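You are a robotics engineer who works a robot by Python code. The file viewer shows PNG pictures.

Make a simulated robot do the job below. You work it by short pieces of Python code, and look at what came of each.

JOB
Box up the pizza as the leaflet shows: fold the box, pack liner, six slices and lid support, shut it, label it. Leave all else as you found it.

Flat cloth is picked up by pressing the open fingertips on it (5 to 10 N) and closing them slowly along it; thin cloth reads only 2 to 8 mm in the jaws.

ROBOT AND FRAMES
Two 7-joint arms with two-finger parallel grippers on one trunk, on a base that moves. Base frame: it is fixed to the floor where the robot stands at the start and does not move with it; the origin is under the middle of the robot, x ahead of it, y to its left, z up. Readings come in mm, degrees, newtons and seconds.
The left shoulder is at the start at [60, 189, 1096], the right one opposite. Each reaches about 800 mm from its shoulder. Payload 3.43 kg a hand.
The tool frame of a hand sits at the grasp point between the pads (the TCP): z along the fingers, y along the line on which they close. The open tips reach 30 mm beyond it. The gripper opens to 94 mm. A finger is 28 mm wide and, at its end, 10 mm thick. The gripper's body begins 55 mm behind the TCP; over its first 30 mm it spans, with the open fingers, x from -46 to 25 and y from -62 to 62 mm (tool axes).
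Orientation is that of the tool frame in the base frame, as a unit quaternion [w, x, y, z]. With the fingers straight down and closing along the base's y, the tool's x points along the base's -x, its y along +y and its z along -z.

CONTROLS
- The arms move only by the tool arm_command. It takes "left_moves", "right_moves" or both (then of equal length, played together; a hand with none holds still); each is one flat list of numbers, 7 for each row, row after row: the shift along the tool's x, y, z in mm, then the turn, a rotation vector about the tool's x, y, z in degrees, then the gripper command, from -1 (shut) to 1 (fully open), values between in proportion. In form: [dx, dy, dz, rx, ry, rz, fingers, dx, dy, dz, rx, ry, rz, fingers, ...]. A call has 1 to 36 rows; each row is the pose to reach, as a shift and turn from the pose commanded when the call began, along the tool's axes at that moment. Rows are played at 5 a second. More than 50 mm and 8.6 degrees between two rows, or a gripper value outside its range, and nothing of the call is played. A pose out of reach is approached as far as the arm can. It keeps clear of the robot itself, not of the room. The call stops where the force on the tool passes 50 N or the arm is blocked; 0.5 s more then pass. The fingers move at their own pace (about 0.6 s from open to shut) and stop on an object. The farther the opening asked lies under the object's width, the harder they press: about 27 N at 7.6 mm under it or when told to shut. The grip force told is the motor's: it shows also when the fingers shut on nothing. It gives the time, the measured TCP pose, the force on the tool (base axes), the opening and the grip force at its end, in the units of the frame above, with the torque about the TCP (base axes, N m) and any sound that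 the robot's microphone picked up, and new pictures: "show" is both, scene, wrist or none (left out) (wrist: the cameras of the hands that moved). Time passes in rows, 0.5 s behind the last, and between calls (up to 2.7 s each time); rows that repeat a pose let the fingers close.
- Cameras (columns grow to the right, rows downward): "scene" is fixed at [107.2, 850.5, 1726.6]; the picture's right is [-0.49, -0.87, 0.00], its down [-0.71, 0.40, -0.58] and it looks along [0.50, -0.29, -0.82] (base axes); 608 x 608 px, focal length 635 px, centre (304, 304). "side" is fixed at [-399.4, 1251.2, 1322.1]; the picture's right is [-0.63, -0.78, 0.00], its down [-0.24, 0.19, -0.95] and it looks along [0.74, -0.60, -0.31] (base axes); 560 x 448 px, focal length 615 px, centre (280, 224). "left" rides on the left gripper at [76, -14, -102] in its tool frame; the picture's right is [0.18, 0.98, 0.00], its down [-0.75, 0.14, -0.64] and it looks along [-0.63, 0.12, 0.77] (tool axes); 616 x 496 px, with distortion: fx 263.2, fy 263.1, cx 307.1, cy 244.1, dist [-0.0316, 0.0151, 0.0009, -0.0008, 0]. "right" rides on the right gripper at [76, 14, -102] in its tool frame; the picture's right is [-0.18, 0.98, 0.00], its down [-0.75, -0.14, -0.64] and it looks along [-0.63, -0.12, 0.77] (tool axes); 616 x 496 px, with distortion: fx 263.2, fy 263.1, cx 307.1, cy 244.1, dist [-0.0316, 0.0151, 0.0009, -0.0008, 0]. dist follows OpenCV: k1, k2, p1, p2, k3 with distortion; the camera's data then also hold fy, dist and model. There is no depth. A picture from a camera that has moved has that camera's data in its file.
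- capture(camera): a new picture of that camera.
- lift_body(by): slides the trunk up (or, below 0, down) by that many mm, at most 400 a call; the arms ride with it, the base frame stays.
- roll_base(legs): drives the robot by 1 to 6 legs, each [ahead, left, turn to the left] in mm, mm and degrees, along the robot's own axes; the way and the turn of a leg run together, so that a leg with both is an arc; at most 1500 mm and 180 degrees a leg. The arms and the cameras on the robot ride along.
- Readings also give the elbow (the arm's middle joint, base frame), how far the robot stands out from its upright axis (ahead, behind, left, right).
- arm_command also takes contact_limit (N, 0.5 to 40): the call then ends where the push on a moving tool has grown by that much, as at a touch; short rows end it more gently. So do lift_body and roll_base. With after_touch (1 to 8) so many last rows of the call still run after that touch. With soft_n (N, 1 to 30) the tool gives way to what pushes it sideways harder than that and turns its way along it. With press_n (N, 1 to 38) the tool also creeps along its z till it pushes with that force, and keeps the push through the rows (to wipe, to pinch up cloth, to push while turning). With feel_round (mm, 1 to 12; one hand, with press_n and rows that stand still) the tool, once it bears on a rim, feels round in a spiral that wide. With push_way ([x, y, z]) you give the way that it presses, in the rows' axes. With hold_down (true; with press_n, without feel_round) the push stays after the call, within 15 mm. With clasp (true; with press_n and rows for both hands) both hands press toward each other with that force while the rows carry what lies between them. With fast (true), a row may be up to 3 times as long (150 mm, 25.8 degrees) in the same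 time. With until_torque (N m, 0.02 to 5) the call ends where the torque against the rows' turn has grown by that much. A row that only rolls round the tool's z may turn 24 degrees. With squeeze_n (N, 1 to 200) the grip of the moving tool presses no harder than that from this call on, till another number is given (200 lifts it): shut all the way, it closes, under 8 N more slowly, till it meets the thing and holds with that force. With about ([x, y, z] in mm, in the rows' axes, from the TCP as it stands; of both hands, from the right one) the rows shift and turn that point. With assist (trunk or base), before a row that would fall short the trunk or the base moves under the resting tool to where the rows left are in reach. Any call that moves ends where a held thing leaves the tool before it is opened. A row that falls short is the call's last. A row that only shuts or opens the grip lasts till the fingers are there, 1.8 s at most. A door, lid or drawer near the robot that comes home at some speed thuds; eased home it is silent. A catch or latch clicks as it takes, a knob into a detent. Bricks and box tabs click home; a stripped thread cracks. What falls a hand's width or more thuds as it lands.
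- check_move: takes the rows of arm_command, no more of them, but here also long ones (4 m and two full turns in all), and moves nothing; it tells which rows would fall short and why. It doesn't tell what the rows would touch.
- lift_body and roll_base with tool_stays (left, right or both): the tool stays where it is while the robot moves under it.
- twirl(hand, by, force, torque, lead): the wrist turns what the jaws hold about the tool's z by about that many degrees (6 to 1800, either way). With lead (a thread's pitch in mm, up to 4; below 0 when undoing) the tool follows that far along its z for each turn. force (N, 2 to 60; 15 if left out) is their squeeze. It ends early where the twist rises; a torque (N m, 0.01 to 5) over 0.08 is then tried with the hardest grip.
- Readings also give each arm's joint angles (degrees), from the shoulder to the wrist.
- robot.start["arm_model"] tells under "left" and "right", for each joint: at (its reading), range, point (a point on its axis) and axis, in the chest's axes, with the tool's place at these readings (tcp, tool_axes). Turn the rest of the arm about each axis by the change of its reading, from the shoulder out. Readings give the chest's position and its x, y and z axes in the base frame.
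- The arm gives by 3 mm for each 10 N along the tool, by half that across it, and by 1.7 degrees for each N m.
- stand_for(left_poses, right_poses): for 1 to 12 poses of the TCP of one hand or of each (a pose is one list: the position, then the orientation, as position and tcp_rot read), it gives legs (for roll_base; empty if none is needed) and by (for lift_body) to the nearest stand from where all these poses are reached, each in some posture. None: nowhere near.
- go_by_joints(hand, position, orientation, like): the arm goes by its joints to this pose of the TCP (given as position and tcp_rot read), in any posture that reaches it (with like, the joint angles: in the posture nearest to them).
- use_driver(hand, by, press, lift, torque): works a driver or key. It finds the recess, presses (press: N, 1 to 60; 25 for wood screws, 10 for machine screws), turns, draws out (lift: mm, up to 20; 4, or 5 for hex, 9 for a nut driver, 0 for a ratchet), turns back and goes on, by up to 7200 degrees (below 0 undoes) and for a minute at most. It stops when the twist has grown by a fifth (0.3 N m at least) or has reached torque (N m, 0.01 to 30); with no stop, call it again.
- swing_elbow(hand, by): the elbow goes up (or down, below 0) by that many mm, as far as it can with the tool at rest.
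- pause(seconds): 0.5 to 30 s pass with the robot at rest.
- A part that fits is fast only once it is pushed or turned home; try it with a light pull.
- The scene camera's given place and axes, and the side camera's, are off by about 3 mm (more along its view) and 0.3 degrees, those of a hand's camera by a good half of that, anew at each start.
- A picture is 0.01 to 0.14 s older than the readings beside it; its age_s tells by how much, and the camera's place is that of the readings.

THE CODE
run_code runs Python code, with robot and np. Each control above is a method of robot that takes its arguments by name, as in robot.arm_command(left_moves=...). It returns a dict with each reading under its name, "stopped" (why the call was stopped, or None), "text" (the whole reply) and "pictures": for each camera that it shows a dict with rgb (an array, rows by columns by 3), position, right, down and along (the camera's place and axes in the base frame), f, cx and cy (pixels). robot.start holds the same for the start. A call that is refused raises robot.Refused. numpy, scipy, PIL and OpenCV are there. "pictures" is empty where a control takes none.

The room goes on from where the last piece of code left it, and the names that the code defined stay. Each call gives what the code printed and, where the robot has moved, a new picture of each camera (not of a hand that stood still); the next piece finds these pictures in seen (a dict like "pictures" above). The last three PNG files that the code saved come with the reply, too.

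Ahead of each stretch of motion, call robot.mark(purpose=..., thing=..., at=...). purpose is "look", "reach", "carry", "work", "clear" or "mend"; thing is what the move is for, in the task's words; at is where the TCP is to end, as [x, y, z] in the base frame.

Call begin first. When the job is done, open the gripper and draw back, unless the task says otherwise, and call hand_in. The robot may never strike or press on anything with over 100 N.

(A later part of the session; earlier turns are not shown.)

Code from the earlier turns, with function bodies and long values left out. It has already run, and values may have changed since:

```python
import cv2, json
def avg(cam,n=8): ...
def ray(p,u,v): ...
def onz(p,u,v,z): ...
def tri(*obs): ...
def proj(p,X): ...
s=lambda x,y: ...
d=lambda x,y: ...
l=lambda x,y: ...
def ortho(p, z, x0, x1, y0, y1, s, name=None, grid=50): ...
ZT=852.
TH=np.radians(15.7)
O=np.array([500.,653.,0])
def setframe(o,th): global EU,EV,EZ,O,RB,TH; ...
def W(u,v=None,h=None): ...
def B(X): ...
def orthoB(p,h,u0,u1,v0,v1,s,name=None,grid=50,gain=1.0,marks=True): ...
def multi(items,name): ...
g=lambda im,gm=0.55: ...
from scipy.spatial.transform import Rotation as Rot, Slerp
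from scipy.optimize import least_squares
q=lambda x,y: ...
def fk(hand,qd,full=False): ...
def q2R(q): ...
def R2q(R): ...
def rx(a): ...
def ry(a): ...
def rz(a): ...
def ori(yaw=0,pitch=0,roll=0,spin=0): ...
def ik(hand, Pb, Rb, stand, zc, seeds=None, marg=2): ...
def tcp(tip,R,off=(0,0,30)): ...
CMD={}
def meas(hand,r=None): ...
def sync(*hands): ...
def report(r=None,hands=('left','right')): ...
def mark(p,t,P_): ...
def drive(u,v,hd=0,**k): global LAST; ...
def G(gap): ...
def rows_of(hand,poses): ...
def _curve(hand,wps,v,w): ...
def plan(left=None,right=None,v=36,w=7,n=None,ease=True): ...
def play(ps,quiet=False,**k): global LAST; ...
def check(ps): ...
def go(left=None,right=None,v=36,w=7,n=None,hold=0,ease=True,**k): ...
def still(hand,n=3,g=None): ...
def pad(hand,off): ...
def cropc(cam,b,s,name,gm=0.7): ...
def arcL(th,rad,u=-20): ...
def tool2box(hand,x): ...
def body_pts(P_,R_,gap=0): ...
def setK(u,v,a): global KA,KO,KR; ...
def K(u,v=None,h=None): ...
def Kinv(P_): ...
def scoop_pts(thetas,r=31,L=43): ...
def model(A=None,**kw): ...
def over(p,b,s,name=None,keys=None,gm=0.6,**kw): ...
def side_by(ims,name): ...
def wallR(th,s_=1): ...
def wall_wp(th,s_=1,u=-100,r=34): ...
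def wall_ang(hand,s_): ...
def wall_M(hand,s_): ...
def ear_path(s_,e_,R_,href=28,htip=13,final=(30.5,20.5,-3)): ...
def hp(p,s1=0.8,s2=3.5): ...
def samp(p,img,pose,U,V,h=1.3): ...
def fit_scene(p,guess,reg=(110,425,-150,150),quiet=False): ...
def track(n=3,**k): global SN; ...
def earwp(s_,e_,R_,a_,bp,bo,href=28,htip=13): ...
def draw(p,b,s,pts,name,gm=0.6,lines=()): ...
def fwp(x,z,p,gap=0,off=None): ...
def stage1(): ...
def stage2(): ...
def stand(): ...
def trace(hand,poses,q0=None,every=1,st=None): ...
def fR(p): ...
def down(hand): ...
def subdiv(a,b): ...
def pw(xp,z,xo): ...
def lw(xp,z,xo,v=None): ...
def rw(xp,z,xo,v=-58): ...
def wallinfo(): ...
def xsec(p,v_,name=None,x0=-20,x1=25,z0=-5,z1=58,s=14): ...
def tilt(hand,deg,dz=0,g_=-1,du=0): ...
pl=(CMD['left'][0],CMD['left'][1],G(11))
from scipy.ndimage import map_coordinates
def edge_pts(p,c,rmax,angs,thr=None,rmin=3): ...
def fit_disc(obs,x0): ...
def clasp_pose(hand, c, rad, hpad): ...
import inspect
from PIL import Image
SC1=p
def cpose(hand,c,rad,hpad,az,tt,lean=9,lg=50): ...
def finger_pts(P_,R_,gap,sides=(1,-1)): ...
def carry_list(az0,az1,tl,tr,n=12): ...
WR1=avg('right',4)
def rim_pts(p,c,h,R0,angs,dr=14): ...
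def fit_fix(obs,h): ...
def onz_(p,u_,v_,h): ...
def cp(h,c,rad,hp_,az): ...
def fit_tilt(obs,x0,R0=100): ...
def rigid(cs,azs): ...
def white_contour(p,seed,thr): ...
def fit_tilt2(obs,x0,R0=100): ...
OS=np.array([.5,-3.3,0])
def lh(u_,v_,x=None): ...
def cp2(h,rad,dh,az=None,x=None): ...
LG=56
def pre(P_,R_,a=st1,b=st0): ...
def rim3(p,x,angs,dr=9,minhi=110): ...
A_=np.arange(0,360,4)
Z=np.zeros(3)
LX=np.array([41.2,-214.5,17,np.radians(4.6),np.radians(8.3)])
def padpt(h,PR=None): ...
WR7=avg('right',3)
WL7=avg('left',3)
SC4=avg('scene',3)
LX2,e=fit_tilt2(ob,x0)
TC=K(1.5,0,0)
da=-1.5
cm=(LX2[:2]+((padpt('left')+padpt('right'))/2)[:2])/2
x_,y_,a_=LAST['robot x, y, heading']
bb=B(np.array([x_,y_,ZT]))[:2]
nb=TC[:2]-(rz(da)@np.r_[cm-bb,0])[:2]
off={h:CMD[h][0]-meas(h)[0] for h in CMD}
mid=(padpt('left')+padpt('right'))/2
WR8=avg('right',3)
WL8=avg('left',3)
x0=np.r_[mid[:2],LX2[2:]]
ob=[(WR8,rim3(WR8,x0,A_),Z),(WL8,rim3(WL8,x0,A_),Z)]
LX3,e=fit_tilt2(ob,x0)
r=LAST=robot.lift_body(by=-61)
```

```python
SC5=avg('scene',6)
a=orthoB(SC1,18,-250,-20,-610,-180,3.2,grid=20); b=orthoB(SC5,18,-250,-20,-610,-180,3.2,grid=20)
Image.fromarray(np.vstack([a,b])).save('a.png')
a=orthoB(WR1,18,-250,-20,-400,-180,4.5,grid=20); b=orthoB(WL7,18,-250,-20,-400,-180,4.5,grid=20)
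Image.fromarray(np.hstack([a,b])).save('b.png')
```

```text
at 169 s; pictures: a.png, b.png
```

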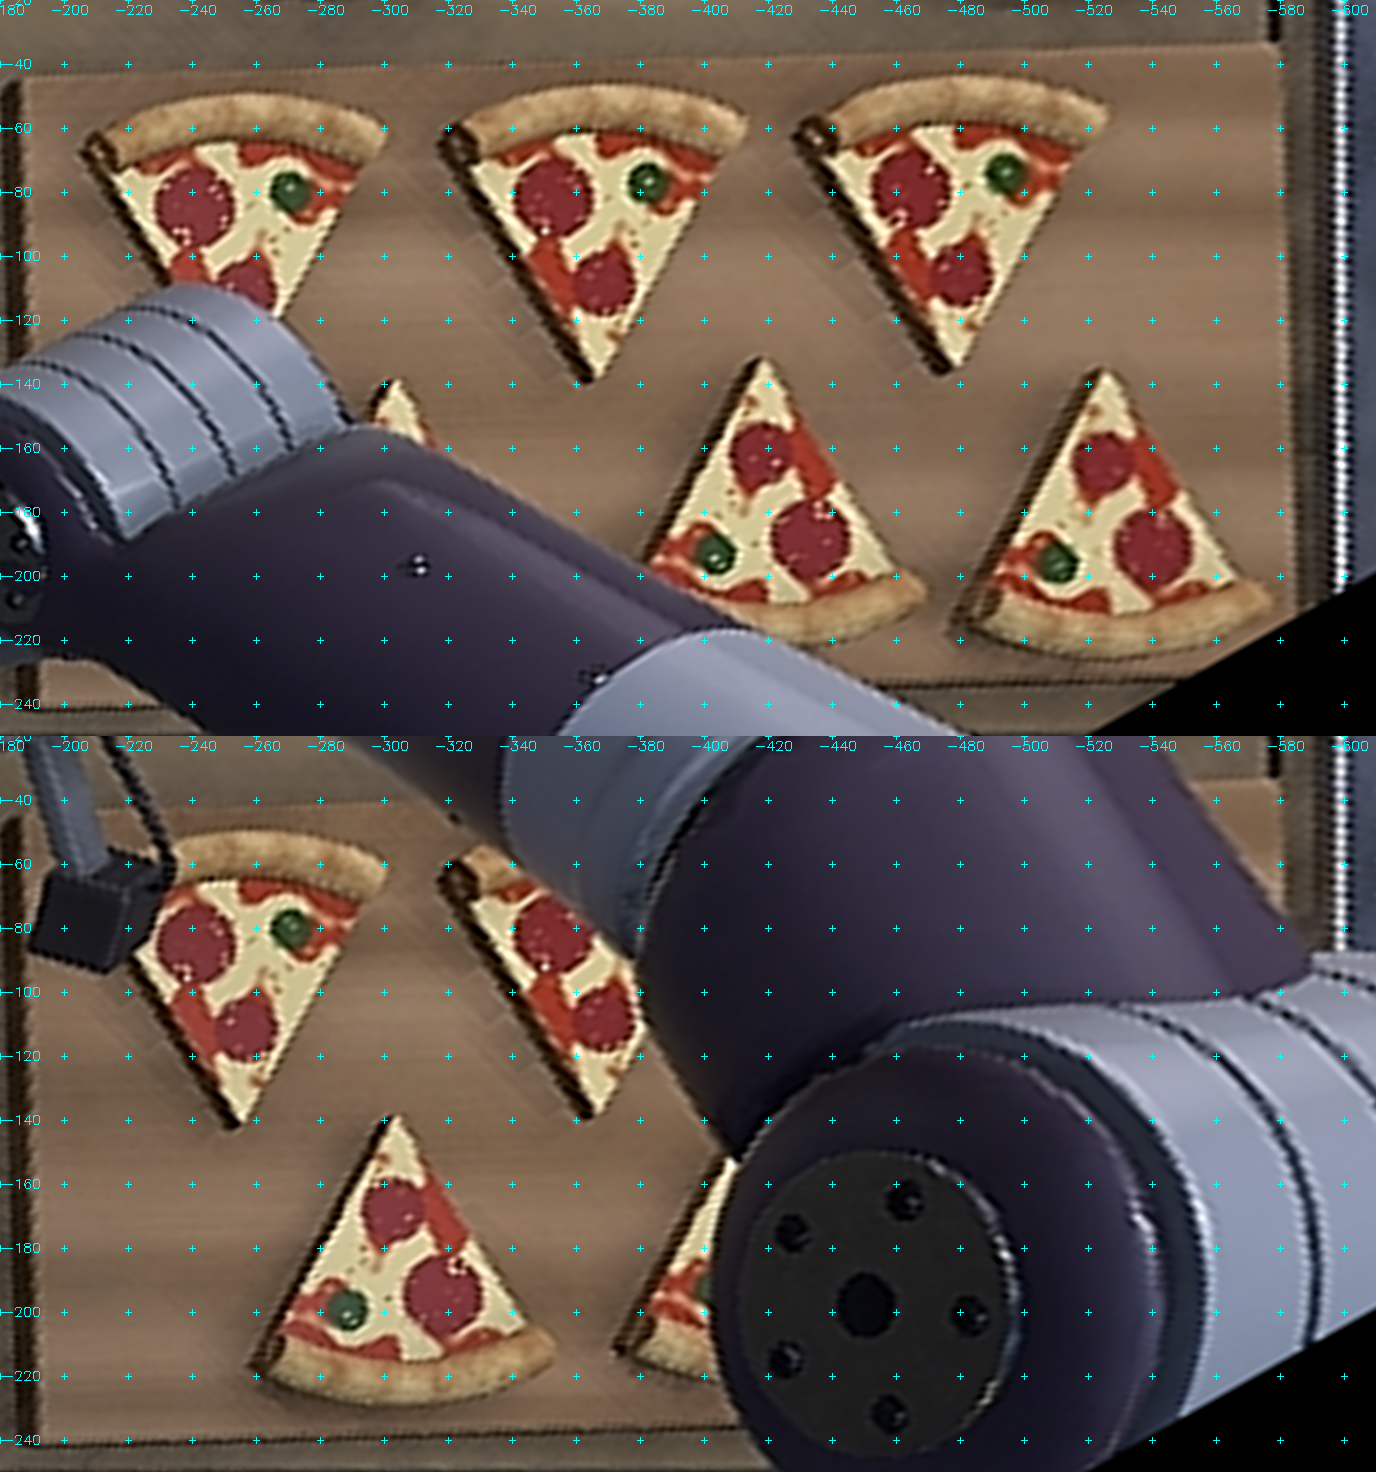

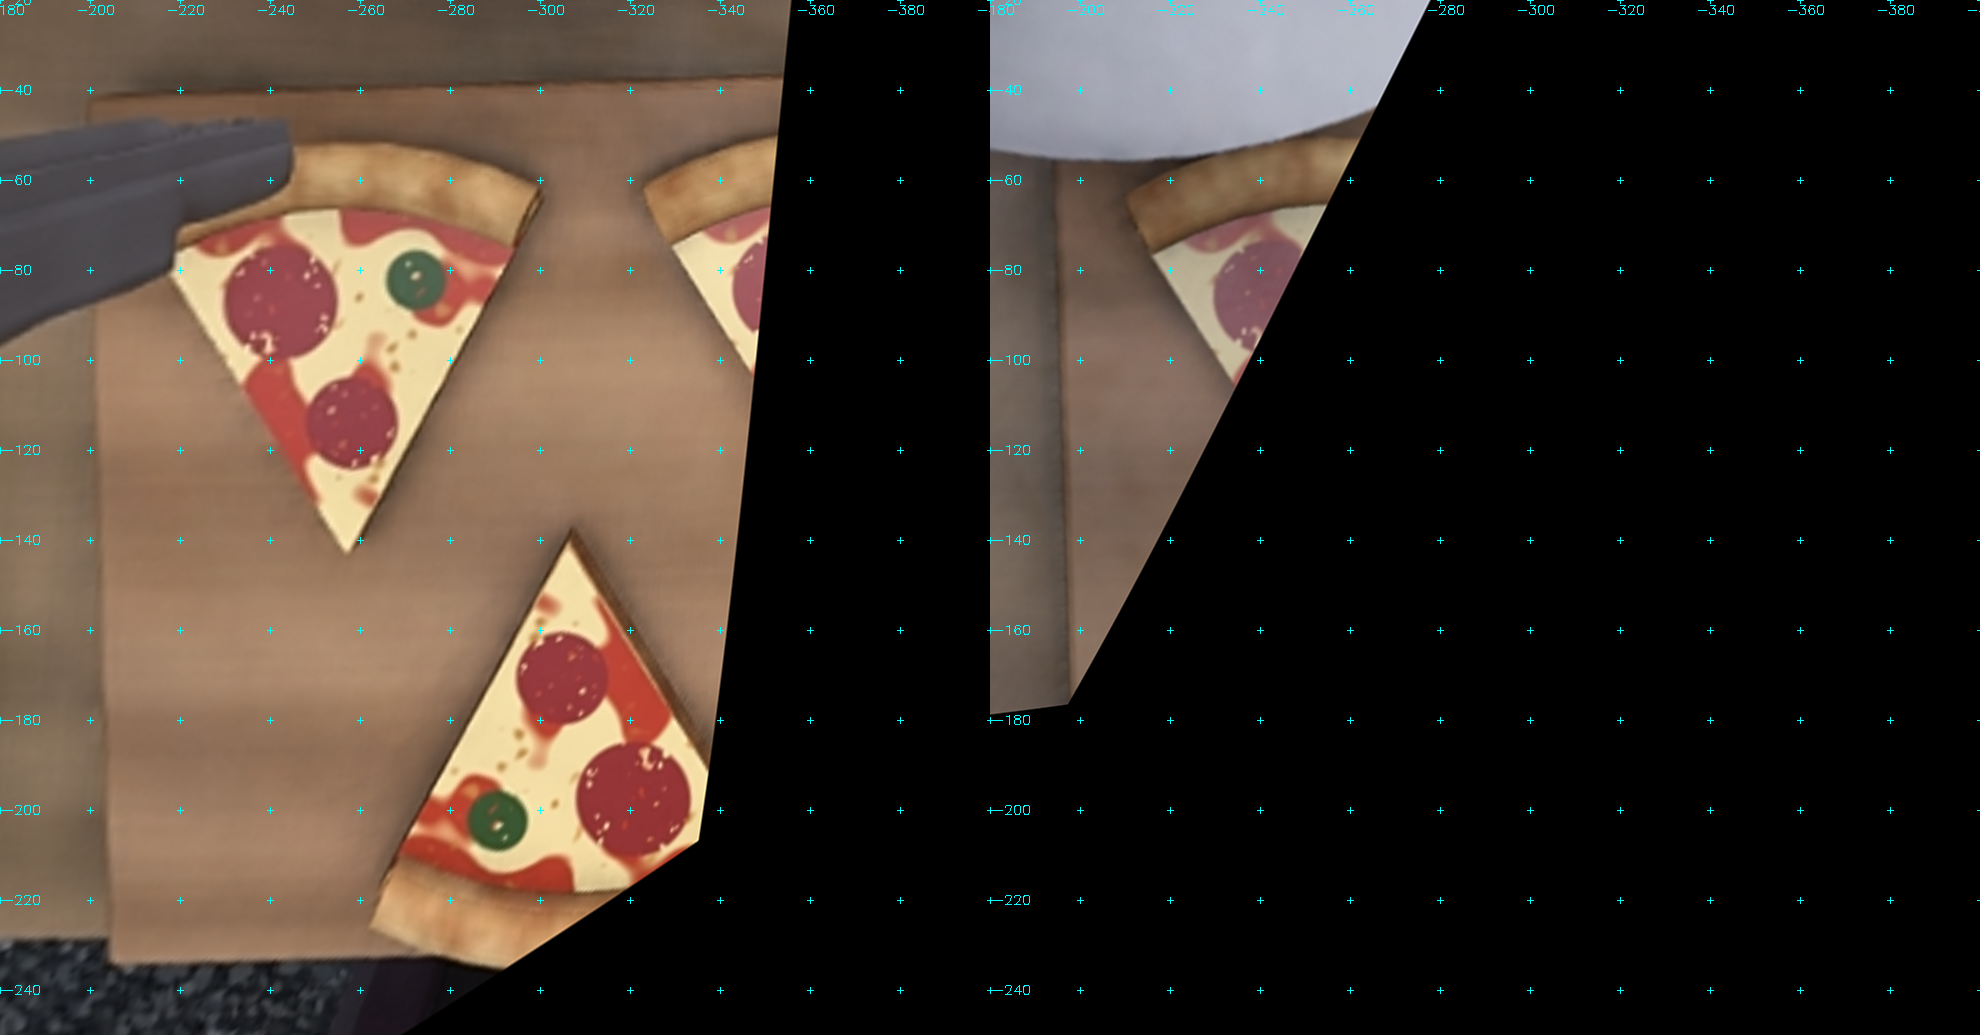

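```python
from scipy.ndimage import gaussian_filter
from scipy.optimize import minimize
def Wv(X): return O+X[...,0:1]*EU+X[...,1:2]*EV+EZ*(ZT+X[...,2:3])
def samp(p,X,img=None):
    uv=proj(p,Wv(X).reshape(-1,3))-.5; img=p['rgb'].astype(np.float32) if img is None else img
    ok=(uv[:,0]>1)&(uv[:,1]>1)&(uv[:,0]<img.shape[1]-2)&(uv[:,1]<img.shape[0]-2)
    return np.stack([map_coordinates(img[...,c],[uv[:,1],uv[:,0]],order=1,mode='nearest') for c in range(3)],1),ok
gx,gy=np.meshgrid(np.arange(-5,100,.5),np.arange(-55,55,.5),indexing='ij')
def loc2tab(x,X,Y,h,tilt=0):
    a=np.radians(x[2]); return np.stack([x[0]+X*np.cos(a)-Y*np.sin(a),x[1]+X*np.sin(a)+Y*np.cos(a),h+(X-82)*tilt+0*X],-1)
B1=np.array([-141.9,-257.8,1.8])
TM=samp(WR1,loc2tab(B1,gx,gy,20))[0].reshape(gx.shape+(3,))
MK=(np.hypot(gx,gy)<71)&(gx*.5-np.abs(gy)*.866>1.5)&(gy<26)
im=cv2.resize(TM[::-1,::-1].astype(np.uint8),None,fx=4,fy=4,interpolation=cv2.INTER_CUBIC)
def px(x,y): return (int((54.75-y)*8),int((99.75-x)*8))
for s_ in(1,-1): cv2.line(im,px(0,0),px(90*.866,s_*45),(0,0,255),1)
cv2.circle(im,px(0,0),720,(0,0,255),1); cv2.circle(im,px(0,0),600,(0,0,255),1); Image.fromarray(im).save('a.png')
def fit_slice(obs,x0,h=20,free=(),blur=.6,step=3,tilt=0,excl=None):
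    m=MK&(np.arange(gx.shape[0])[:,None]%step==0)&(np.arange(gx.shape[1])[None]%step==0)
    if excl is not None: m=m&~excl(gx,gy)
    X,Y=gx[m],gy[m]; ims=[p['rgb'].astype(np.float32) for p,_ in obs]
    def res(x,bl):
        T=gaussian_filter(TM,(bl*2,bl*2,0))[m] if bl not in cache else cache[bl]; cache[bl]=T; out=[]
        hh=x[3] if 'h' in free else h; tl=np.radians(x[4]) if 't' in free else tilt
        for (p,off),img in zip(obs,ims):
            S_,ok=samp(p,loc2tab(x,X,Y,hh,tl)-off,img); A=np.c_[S_,np.ones(len(S_))]
            if ok.sum()<50: out.append(T.ravel()*0+1); continue
            Z_=[]
            for c in range(3):
                s1=S_[:,c]-S_[ok,c].mean(); t1=T[:,c]-T[ok,c].mean(); Z_.append((s1/s1[ok].std()-t1/t1[ok].std())*ok*(.3 if c==0 else 1))
            out.append(np.concatenate(Z_))
        return np.concatenate(out)
    cache={}; x=np.r_[x0[:3],h,np.degrees(tilt)][:3+len(free)]
    for bl in(2.5,blur):
        r_=least_squares(lambda d_:res(x+d_-100,bl),np.full(len(x),100.),diff_step=2e-3,loss='soft_l1',f_scale=.5,max_nfev=25); x=x+r_.x-100
    return x,round(float(np.sqrt(np.mean(r_.fun**2))),2)
SL0={'B1':((-141,-257,1.8),SC5),'B2':((-138,-369,1.8),SC1),'B3':((-135,-481,1.8),SC1),'F1':((-139,-306,182),SC5),'F2':((-132,-421,182),SC1),'F3':((-135,-528,182),SC1)}
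SL={}
for k,(x0,p) in SL0.items():
    x,e=fit_slice([(p,OS)],x0,blur=1.0); SL[k]=x; print(k,x,e)
print('F1 wrist',fit_slice([(WR1,Z)],SL['F1']),'stereo',fit_slice([(WR1,Z),(SC5,OS)],SL['F1'],free=('h',)),fit_slice([(WR1,Z),(SC5,OS)],SL['B1'],free=('h',)))
```

```text
B1 [-140.6 -257.5    1.6] 0.24
B2 [-137.4 -368.9    1.5] 0.23
B3 [-134.7 -480.4    1.7] 0.23
F1 [-139.  -305.8  182.1] 0.24
F2 [-132.7 -419.7  182.8] 0.26
F3 [-135.8 -527.2  181.9] 0.17
F1 wrist (array([-140.6, -305.5,  182.9]), 0.19) stereo (array([-139.5, -304.8,  183. ,   20.8]), 0.3) (array([-141.2, -257.6,    1.7,   20.5]), 0.22)
at 169 s; pictures: a.png
```

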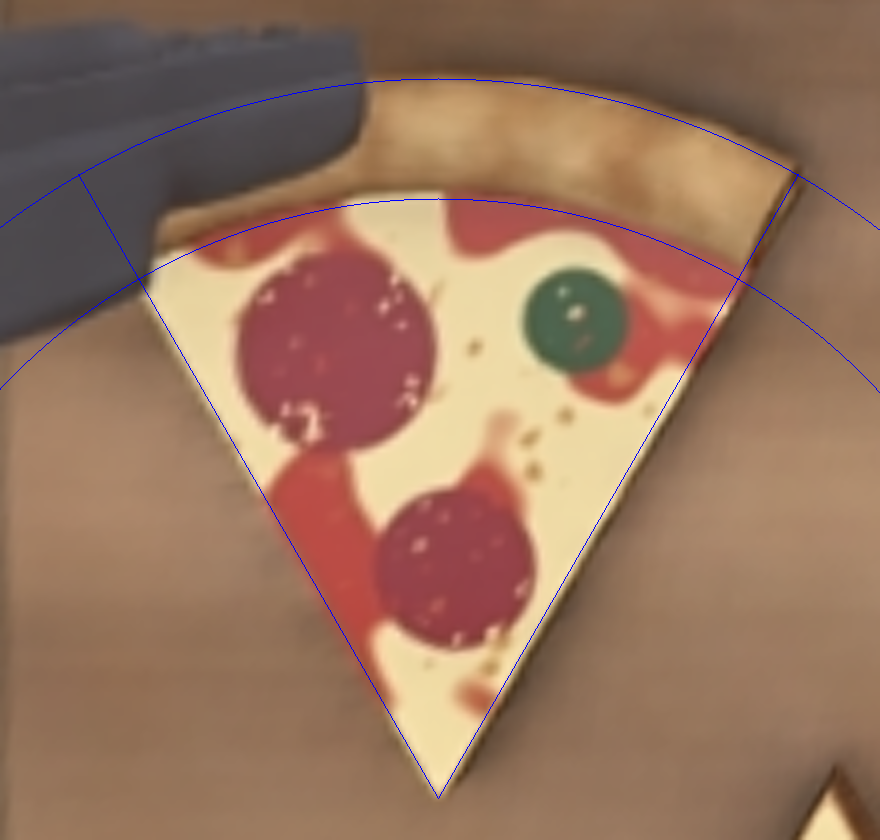

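```python
SL['F1']=np.array([-139.5,-305.5,182.5]); RC=83.
def crust(x,r_=RC): a=np.radians(x[2]); return np.array([x[0]+r_*np.cos(a),x[1]+r_*np.sin(a)])
def spose(x,h,row,gap,r_=RC):
    # hand over the crust of a slice with tip/direction x; row 'F' or 'B' fixes which finger is inside
    R_=ori(spin=90+x[2]-(180 if row=='F' else 0)); return (tcp(np.r_[crust(x,r_),h],R_),R_,G(gap))
eL=padpt('left')-padpt('right'); eL[2]=0; eL/=np.linalg.norm(eL)
PL,RL=CMD['left']; PR,RR=CMD['right']
P1,R1,g1=spose(SL['F1'],40,'F',34); sl=Slerp([0,1],Rot.from_matrix([RR,R1]))
Rp=ori(spin=20); Pp=np.array([-275,325,165.]); sl2=Slerp([0,1],Rot.from_matrix([RL,Rp]))
wp={'left':[(PL+eL*8.5,RL,G(LG),1),(PL+eL*9+[0,0,2],RL,G(LG),1),(PL+eL*7+[0,0,55],RL,G(LG),2),(PL*.7+Pp*.3+[0,0,55],sl2(.3).as_matrix(),G(50),3),(Pp,Rp,G(34),6.5)],
    'right':[(PR-eL*8.5-[0,0,4],RR,G(LG),1),(PR-eL*9,RR,G(LG),1),(PR-eL*7+[0,0,48],RR,G(LG),2),(PR*.7+P1*.3+[0,0,56],sl(.3).as_matrix(),G(45),3),(P1+[8,12,30],sl(.96).as_matrix(),g1,5),(P1,R1,g1,1.5)]}
ps=plan(**wp,n=14,ease=False); print(len(ps['left']),check(ps))
for h in ps: print([round(finger_pts(a[0],a[1],LG)[:,2].min()) for a in ps[h]]); trace(h,ps[h],every=4)
mark('reach','slice',P1)
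r=play(ps,show='both')
```

```text
14 every row is in reach
[5, 7, 27, 57, 74, 87, 97, 105, 112, 119, 125, 130, 133, 135]
0 0.0 [-20.  30.  15. 110.  27.  17.  43.] dq 4
4 0.0 [-19.  19.  15. 109.  15.  28.  52.] dq 4
8 0.0 [ -1.   9.  15. 117.  10.  37.  27.] dq 6
12 0.0 [ 19.   4.  15. 119.   2.  42.  -1.] dq 7
[7, 10, 31, 57, 66, 72, 75, 76, 76, 76, 74, 71, 63, 40]
0 0.0 [ -5.  46.  15.  74.  24.  46. -59.] dq 3
4 0.0 [ -5.  38.  15.  76.  20.  52. -58.] dq 3
8 0.0 [  7.  22.  15. 103.  12.  43. -85.] dq 8
12 0.0 [  23.   17.   15.  119.    1.   30. -112.] dq 3
t 172.2 stopped: None ["left joints allow a turn about the tool's z of: [160.0, -180.0]", "right joints allow a turn about the tool's z of: [280.0, -50.0]", 'stops so far: 1, the hardest at 52 N']
  left tcp [-271.2  324.4  163.2] tip [-270.9  324.3  133.2] z [0.01, -0.01, -1.0] F [-0.2 -0.7 -0.4] T [0.04, -0.03, 0.02] gap 34.1 grip 0.0 | cmd-meas [-3.8  0.6  1.8] 0.7
  right tcp [-222.8 -308.    66.7] tip [-223.4 -307.6   36.7] z [-0.02, 0.01, -1.0] F [-0.4 -0.2 -0.6] T [0.01, 0.01, -0.01] gap 34.4 grip 0.0 | cmd-meas [ 0.4 -1.1  3.3] 1.4
at 172 s; pictures: scene, right, left, side
```

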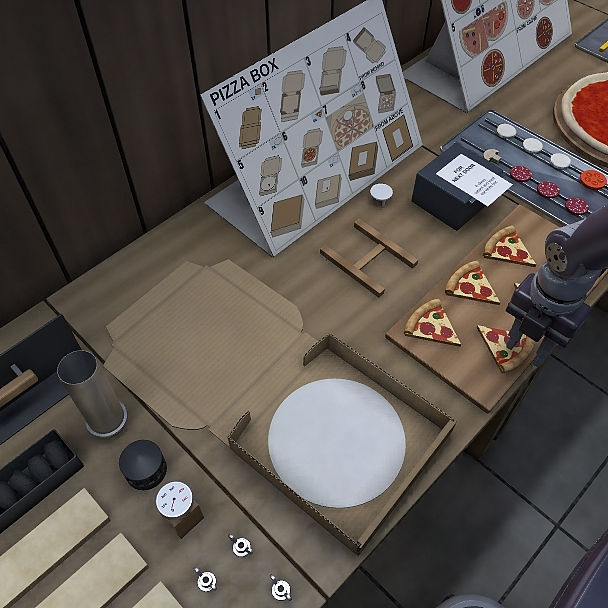

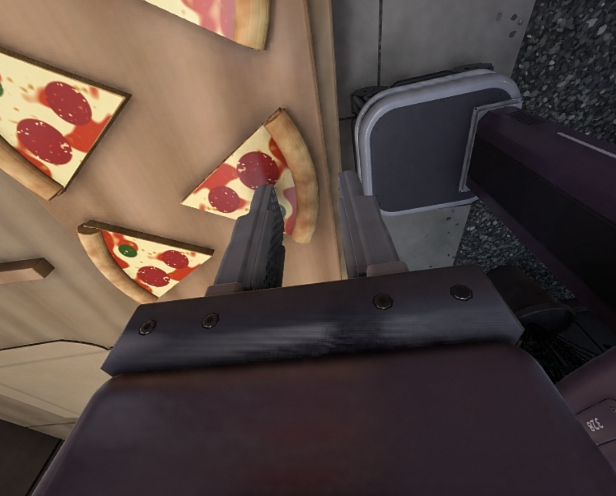

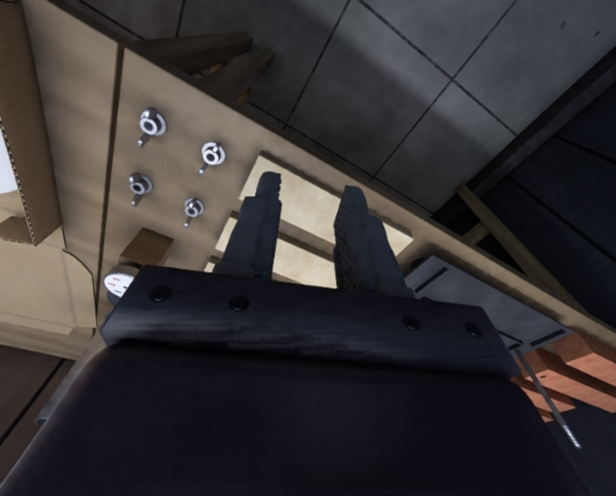

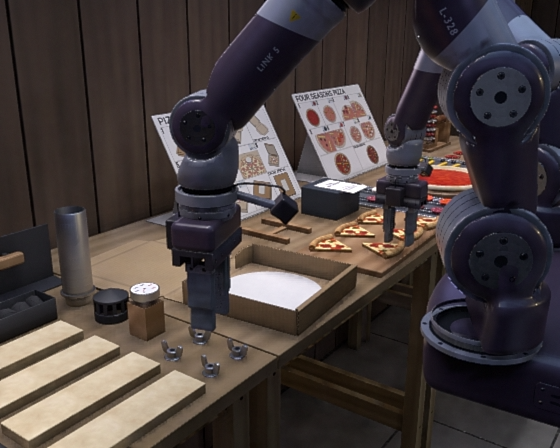

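```python
sync()
WR9=avg('right',3); SC6=avg('scene',6); print(track())
fx=lambda X,Y:(X>45)&(Y<5)&(Y>-40)|(Y<-5)&(X>35)
print('F1',fit_slice([(WR9,Z)],SL['F1'],h=20.5,excl=fx),fit_slice([(WR9,Z)],SL['F1'],free=('h',),excl=fx),fit_slice([(WR9,Z),(WR1,Z)],SL['F1'],free=('h',),excl=fx))
print('B1',fit_slice([(WR9,Z),(WR1,Z)],SL['B1'],free=('h',)))
pl=rim_pts(SC6,K(2,2,0),4.5,100,np.arange(0,360,4),dr=7); print(len(pl)); x,e=fit_fix([(SC6,pl)],4.5); LCN=np.r_[x[:2],0]+OS; print(x,e,'liner in blank',Kinv(LCN))
im=cv2.resize(samp(WR9,loc2tab(SL['F1'],gx,gy,20.5))[0].reshape(gx.shape+(3,))[::-1,::-1].astype(np.uint8),None,fx=4,fy=4,interpolation=cv2.INTER_CUBIC)
for s_ in(1,-1): cv2.line(im,px(0,0),px(90*.866,s_*45),(0,0,255),1)
cv2.circle(im,px(0,0),720,(0,0,255),1); cv2.circle(im,px(0,0),600,(0,0,255),1); Image.fromarray(im).save('a.png')
Image.fromarray(WR9['rgb']).crop((170,0,370,250)).resize((1000,1250),Image.LANCZOS).save('b.png')
```

```text
Traceback (most recent call last):
  File "code100", line 3, in <module>
    WR9=avg('right',3); SC6=avg('scene',6); print(track())
                                                  ~~~~~^^
  File "code34", line 5, in track
    SN=avg('scene',n); x=fit_scene(SN,np.array([KO[0],KO[1],KA])-SOFF,**k)+SOFF; setK(*x); return x
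                         ~~~~~~~~~^^^^^^^^^^^^^^^^^^^^^^^^^^^^^^^^^^^^^^^^
  File "code33", line 13, in fit_scene
    T=np.clip(samp(S0,hp(S0,s1,s2),(0,0,0),U,V),-.08,.08); I=np.clip(hp(p,s1,s2),-.08,.08); T=T-T.mean()
              ~~~~^^^^^^^^^^^^^^^^^^^^^^^^^^^^^
TypeError: samp() takes from 2 to 3 positional arguments but 5 were given
at 172 s; pictures: none, as the robot has not moved
```

```python
samp3=samp
exec(inspect.getsource(fit_slice).replace('samp(p,','samp3(p,'))
def samp(p,img,pose,U,V,h=1.3):
    R_=rz(pose[2]); X=np.stack([U,V,0*U],-1)@R_.T+[pose[0],pose[1],h]
    Xw=O+X[...,0:1]*EU+X[...,1:2]*EV+EZ*(ZT+X[...,2:3]); uv=(proj(p,Xw)-.5).astype(np.float32)
    return cv2.remap(img,uv[...,0],uv[...,1],cv2.INTER_LINEAR,borderValue=0)
print(track())
fx=lambda X,Y:(X>45)&(Y<5)&(Y>-40)|(Y<-5)&(X>35)
print('F1',fit_slice([(WR9,Z)],SL['F1'],h=20.5,excl=fx),fit_slice([(WR9,Z)],SL['F1'],free=('h',),excl=fx),fit_slice([(WR9,Z),(WR1,Z)],SL['F1'],free=('h',),excl=fx))
print('B1',fit_slice([(WR9,Z),(WR1,Z)],SL['B1'],free=('h',)))
pl=rim_pts(SC6,K(2,2,0),4.5,100,np.arange(0,360,4),dr=7); print(len(pl)); x,e=fit_fix([(SC6,pl)],4.5); LCN=np.r_[x[:2],0]+OS; print(x,e,'liner in blank',Kinv(LCN))
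def show_slice(p,x,h,name=None,tilt=0):
    im=cv2.resize(samp3(p,loc2tab(x,gx,gy,h,tilt))[0].reshape(gx.shape+(3,))[::-1,::-1].astype(np.uint8),None,fx=4,fy=4,interpolation=cv2.INTER_CUBIC)
    for s_ in(1,-1): cv2.line(im,px(0,0),px(90*.866,s_*45),(0,0,255),1)
    cv2.circle(im,px(0,0),720,(0,0,255),1); cv2.circle(im,px(0,0),600,(0,0,255),1)
    if name: Image.fromarray(im).save(name)
    return im
show_slice(WR9,SL['F1'],20.5,'a.png')
Image.fromarray(WR9['rgb']).crop((170,0,370,250)).resize((1000,1250),Image.LANCZOS).save('b.png')
```

```text
scene fit [-112.78, -7.48, 4.91] 0.61
[-112.3  -10.8    5. ]
F1 (array([-140.6, -307. ,  183.7]), 0.37) (array([-138.3, -301.9,  186.4,   13.6]), 0.48) (array([-140.9, -304.9,  185. ,   19.8]), 0.41)
B1 (array([-142. , -257.9,    1.9,   18.2]), 0.26)
90
[-108.1   -4.9  100.1] 0.16 liner in blank [4.9 2.2 0. ]
at 172 s; pictures: a.png, b.png
```

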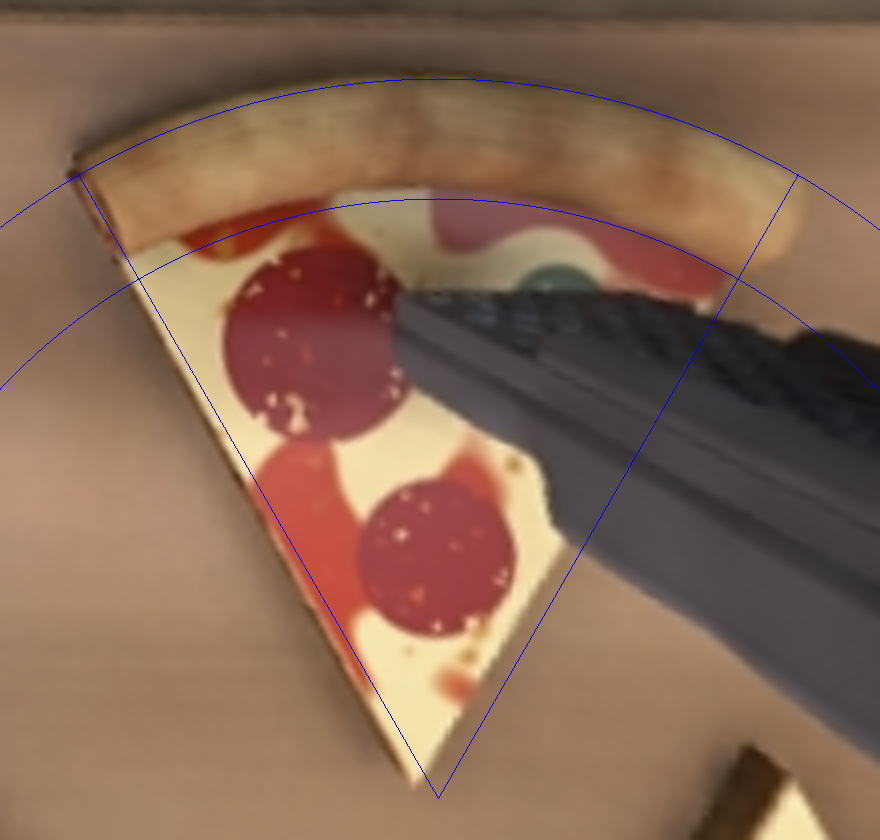

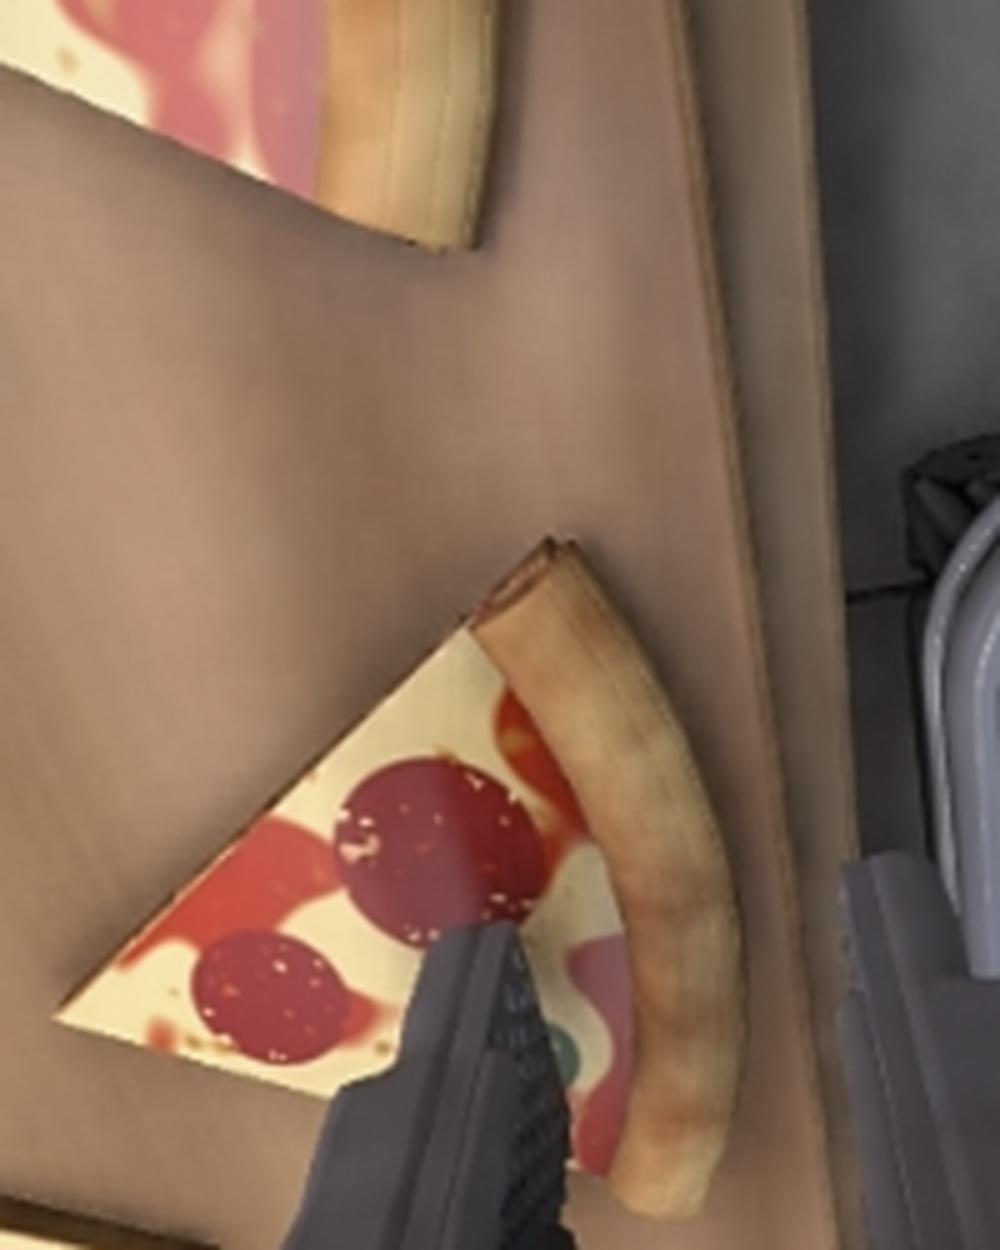

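```python
HC=18.3; B1=np.array([-142.8,-257.1,1.8]); TM=samp3(WR1,loc2tab(B1,gx,gy,HC))[0].reshape(gx.shape+(3,))
def occl(p,x,h,PR,gap):
    # template points hidden by the fingers of the hand that carries the camera
    m=np.zeros(p['rgb'].shape[:2],np.uint8)
    for s_ in(1,-1):
        F=finger_pts(PR[0],PR[1],gap,(s_,)); uv=proj(p,Wv(F)); cv2.fillConvexPoly(m,cv2.convexHull(uv.astype(np.int32)),1)
    m=cv2.dilate(m,np.ones((9,9),np.uint8)); m[270:]=1
    def ex(X,Y):
        uv=proj(p,Wv(loc2tab(x,X,Y,h)).reshape(-1,3)); i=np.clip(uv[:,1],0,495).astype(int); j=np.clip(uv[:,0],0,615).astype(int); return m[i,j].reshape(X.shape)>0
    return ex
x,e=fit_slice([(WR9,Z)],SL['F1']+[-1,-1,0],h=HC,excl=occl(WR9,SL['F1'],HC,meas('right'),34)); print(x,e)
for k,(x0,p) in SL0.items():
    SL[k]=fit_slice([(p,OS+[-1,0,0])],x0,h=HC+1,blur=1.0)[0]; print(k,SL[k])
SL['F1']=x if e<.35 else SL['F1']
P1,R1,g1=spose(SL['F1'],22,'F',30); P2=spose(SL['F1'],15.5,'F',30)[0]
mark('reach','slice',P2)
r=play({'right':[(P1,R1,g1),(P1-[0,0,2],R1,g1),(P1-[0,0,4],R1,g1),(P2,R1,g1)]},contact_limit=2.5)
```

```text
[-139.6 -306.3  182.8] 0.41
B1 [-141.6 -257.9    1.6]
B2 [-138.5 -369.3    1.5]
B3 [-135.8 -480.9    1.6]
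F1 [-139.6 -305.7  182.7]
F2 [-133.3 -420.6  182.4]
F3 [-136.3 -527.6  182.3]
t 173.9 stopped: stopped in row 4 (right hand): the force on the tool changed by as much as was asked; the commanded pose now lies on the row's line, as far along as the tool got ["right joints allow a turn about the tool's z of: [280.0, -50.0]", 'stops so far: 1, the hardest at 52 N', "stopped in row 4 (right hand): the force on the tool changed by as much as was asked; the commanded pose now lies on the row's line, as far along as the tool got"]
  left tcp [-271.1  324.5  163. ] tip [-270.8  324.4  133. ] z [0.01, -0.0, -1.0] F [-0.4 -0.1  0.3] T [-0.04, 0.01, -0.02] gap 34.1 grip 0.0 | cmd-meas [-0.1 -0.1  0.2] 0.1
  right tcp [-221.7 -310.2   49.8] tip [-221.8 -310.2   19.8] z [-0.0, -0.0, -1.0] F [-0.3  0.5  0.2] T [0.02, -0.01, 0.01] gap 30.4 grip 0.1 | cmd-meas [0. 0. 0.] 0.0
at 174 s; pictures: scene, right, side
```

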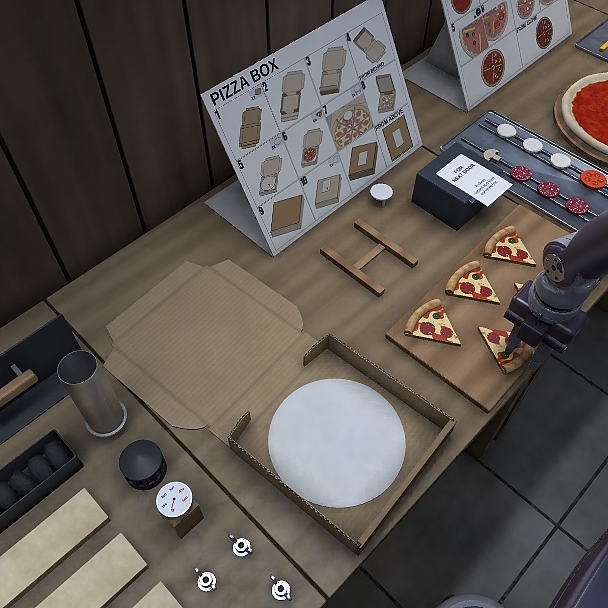

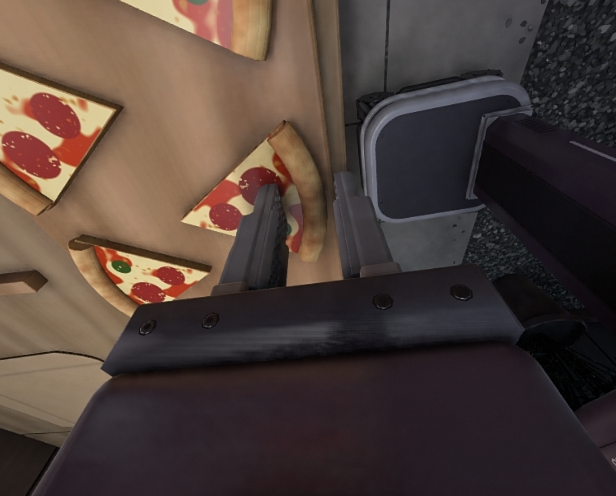

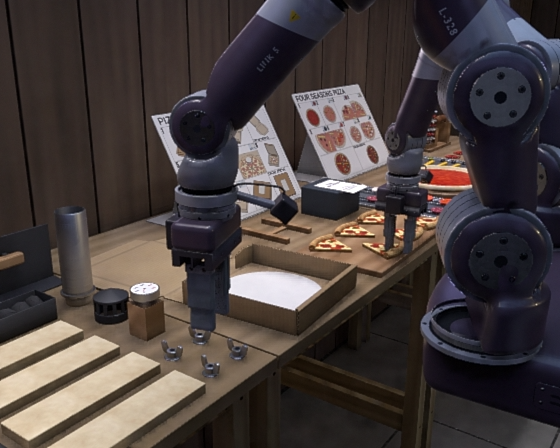

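```python
P_,R_=CMD['right']
r=play({'right':[(P_,R_,-1)]},squeeze_n=12)
WG=avg('right',2); PG=meas('right')
if 8<r['right_finger_gap']<20:
    mark('carry','slice',P_+[0,0,50])
    r=play({'right':[(P_+[0,0,12],R_,-1),(P_+[1,5,36],R_,-1),(P_+[3,18,52],R_,-1)]},show='wrist')
    WH=avg('right',2); PH=meas('right')
    for p,PR in((WG,PG),(WH,PH)):
        tp=PR[0]+PR[1]@[0,0,30]; x0=SL['F1']+np.r_[tp[:2]-(PG[0]+PG[1]@[0,0,30])[:2],0]
        x,e=fit_slice([(p,Z)],x0,h=tp[2]-1.3,excl=occl(p,x0,tp[2]-1.3,PR,15)); print(x,e,'crust-tip',crust(x)-tp[:2])
```

```text
t 174.8 stopped: None ["right joints allow a turn about the tool's z of: [280.0, -50.0]", 'stops so far: 1, the hardest at 52 N']
  left tcp [-271.4  324.5  163.1] tip [-271.1  324.4  133.1] z [0.01, -0.0, -1.0] F [-0.1  0.1  0.1] T [-0.02, 0.01, 0.03] gap 34.1 grip 0.2 | cmd-meas [ 0.2 -0.1  0.1] 0.1
  right tcp [-221.4 -310.5   49.9] tip [-221.4 -310.5   19.9] z [0.0, -0.0, -1.0] F [-0.7 -0.2  1.8] T [0.0, -0.09, -0.02] gap 21.6 grip 10.4 | cmd-meas [-0.3  0.3 -0.1] 0.3
at 175 s; pictures: scene, right, side
```

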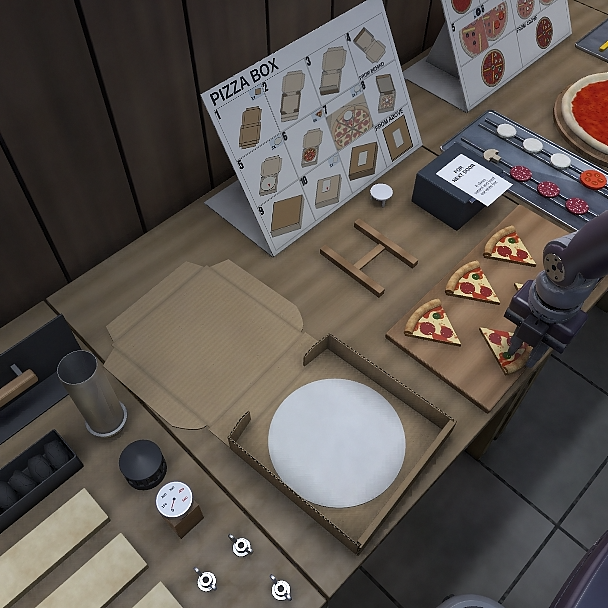

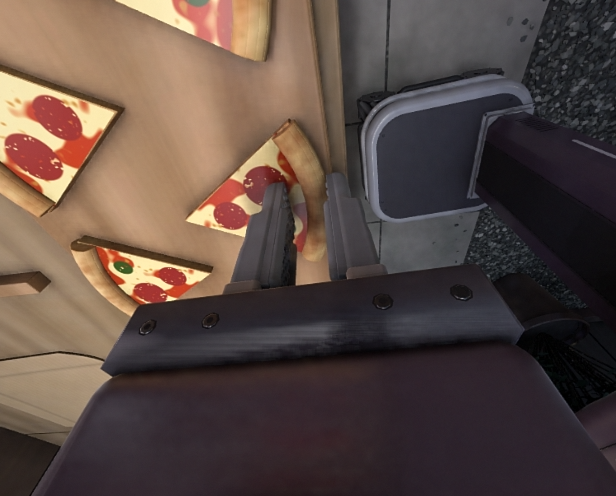

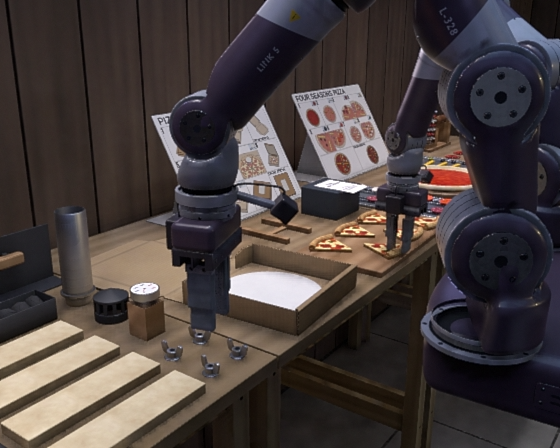

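```python
Image.fromarray(WG['rgb']).crop((180,100,380,280)).resize((1200,1080),Image.LANCZOS).save('b.png')
tp=PG[0]+PG[1]@[0,0,30]
x,e=fit_slice([(WG,Z)],SL['F1']+[-2,0,0],h=HC,excl=occl(WG,SL['F1'],HC,PG,21)); print(x,e,'crust-tip',crust(x)-tp[:2])
im=show_slice(WG,x,HC)
a=np.radians(x[2]); Rl=np.array([[np.cos(a),np.sin(a)],[-np.sin(a),np.cos(a)]])
for s_ in(1,-1):
    A1,A2=[Rl@((PG[0]+PG[1]@[xx,s_*10.8,30])[:2]-x[:2]) for xx in(-14,14)]; print(A1,A2); cv2.line(im,px(*A1),px(*A2),(0,255,0),2)
Image.fromarray(im).save('a.png')
```

```text
[-144.2 -304.2  186.6] 0.36 crust-tip [-5.3 -3.2]
[ 87.2 -17.3] [89.1 10.6]
[ 65.6 -15.8] [67.6 12.2]
at 175 s; pictures: b.png, a.png
```

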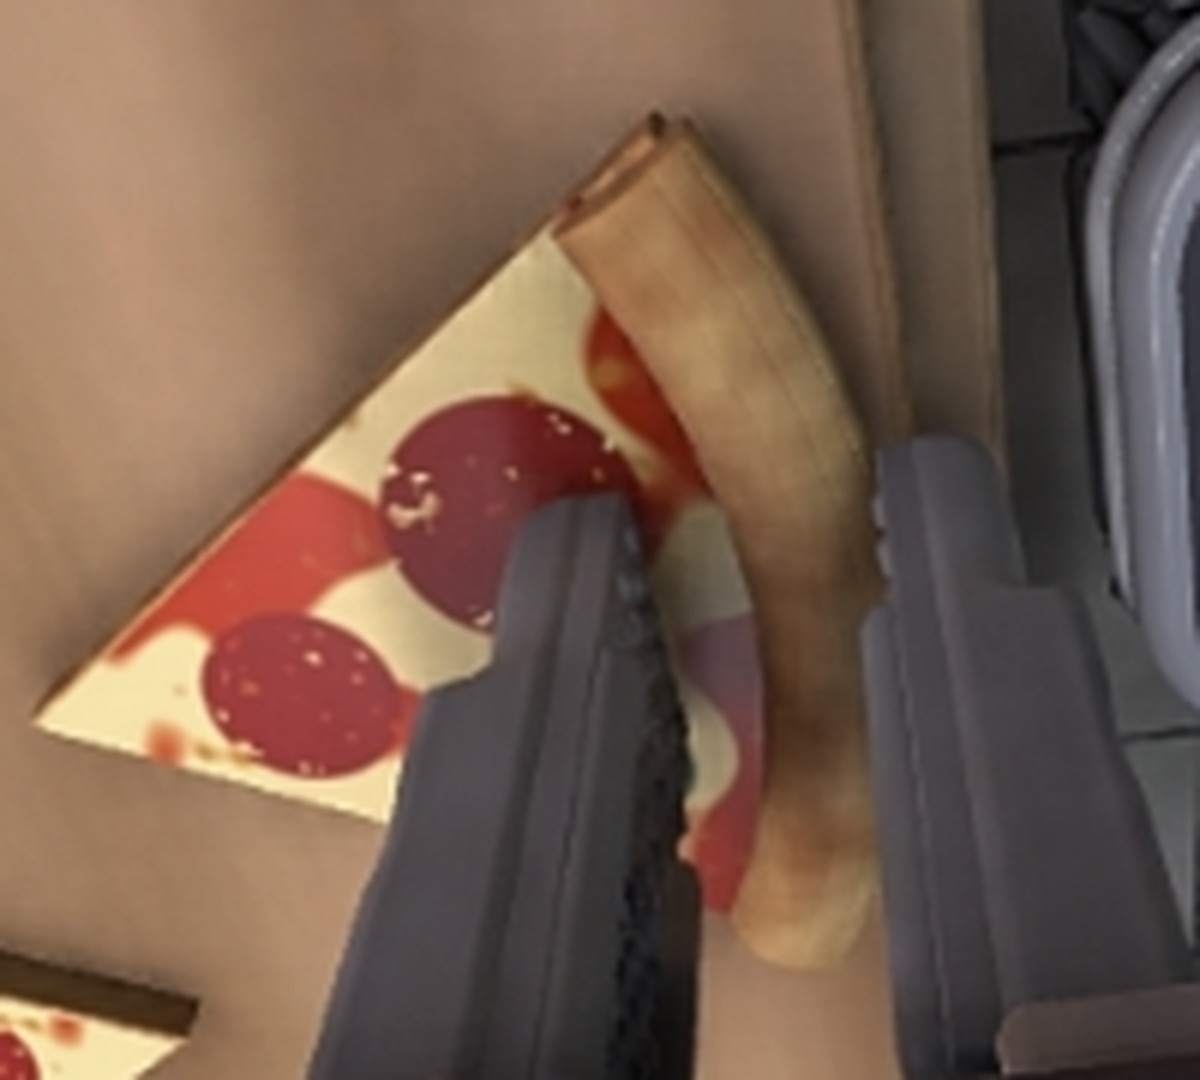

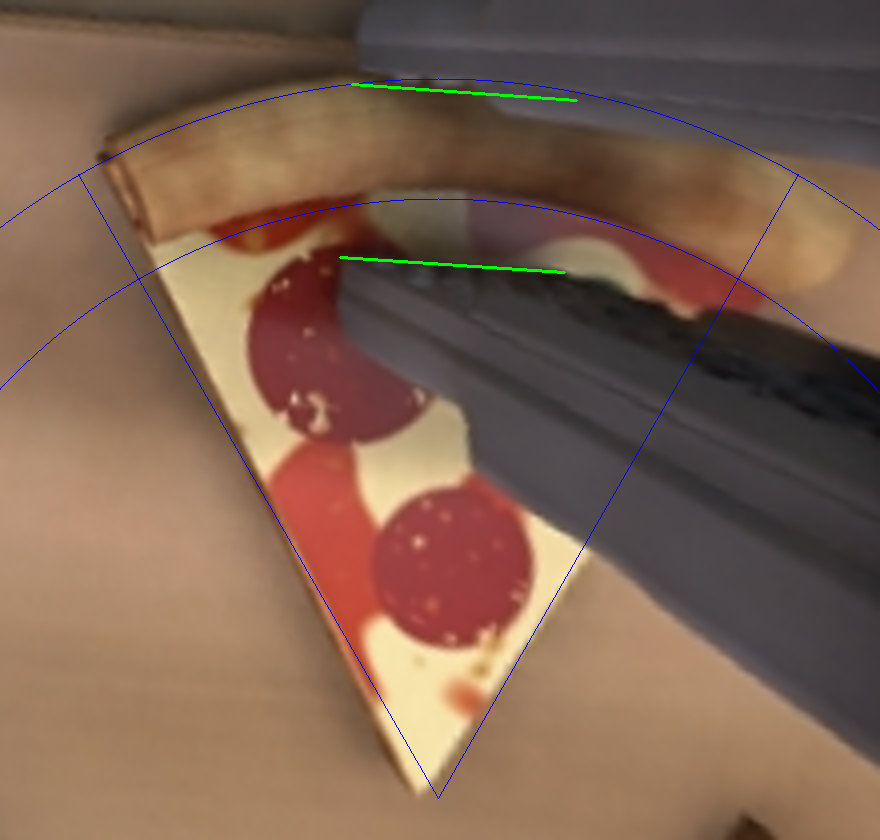

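```python
def inhand(p,PR,row,gap=22,x0=None,dh=-1.6,free=()):
    tp=PR[0]+PR[1]@[0,0,30]; yv=PR[1][:,1]*(1 if row=='F' else -1); a=np.degrees(np.arctan2(yv[1],yv[0]))
    if x0 is None: x0=np.r_[tp[:2]-78*yv[:2],a]
    x,e=fit_slice([(p,Z)],x0,h=tp[2]+dh,excl=occl(p,x0,tp[2]+dh,PR,gap),free=free)
    Rl=rz(-x[2])[:2,:2]; print('  slice',x.round(1),e,'tcp in slice',(Rl@(tp[:2]-x[:2])).round(1),'da',round((x[2]-a+180)%360-180,1)); return x
P_,R_=CMD['right']; mark('carry','slice',P_+[0,0,16])
r=play({'right':[(P_+[0,0,6],R_,-1),(P_+[0,0,16],R_,-1)]},show='wrist')
WH=avg('right',2); PH=meas('right'); x=inhand(WH,PH,'F'); x2=inhand(WH,PH,'F',free=('h','t')); show_slice(WH,x,PH[0][2]-31.6,'a.png')
```

```text
t 175.7 stopped: None ["right joints allow a turn about the tool's z of: [280.0, -50.0]", 'stops so far: 1, the hardest at 52 N']
  left tcp [-271.3  324.4  163.1] tip [-271.   324.3  133.1] z [0.01, -0.0, -1.0] F [ 1.  -0.4  0.3] T [0.01, -0.0, 0.0] gap 34.1 grip 0.0 | cmd-meas [ 0.1 -0.   0.1] 0.1
  right tcp [-223.3 -310.8   66.7] tip [-223.3 -310.9   36.7] z [0.0, -0.0, -1.0] F [-0.  -0.4 -1.1] T [0.0, 0.0, -0.02] gap 18.9 grip 9.2 | cmd-meas [ 1.6  0.6 -0.9] 0.3
  slice [-151.4 -302.6 -167. ] 0.9 tcp in slice [71.9 -8.2] da 10.3
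  slice [-144.8 -302.2 -171.9   37.3   17.1] 0.48 tcp in slice [78.9 -2.5] da 5.5
at 176 s; pictures: scene, right, side, a.png
```

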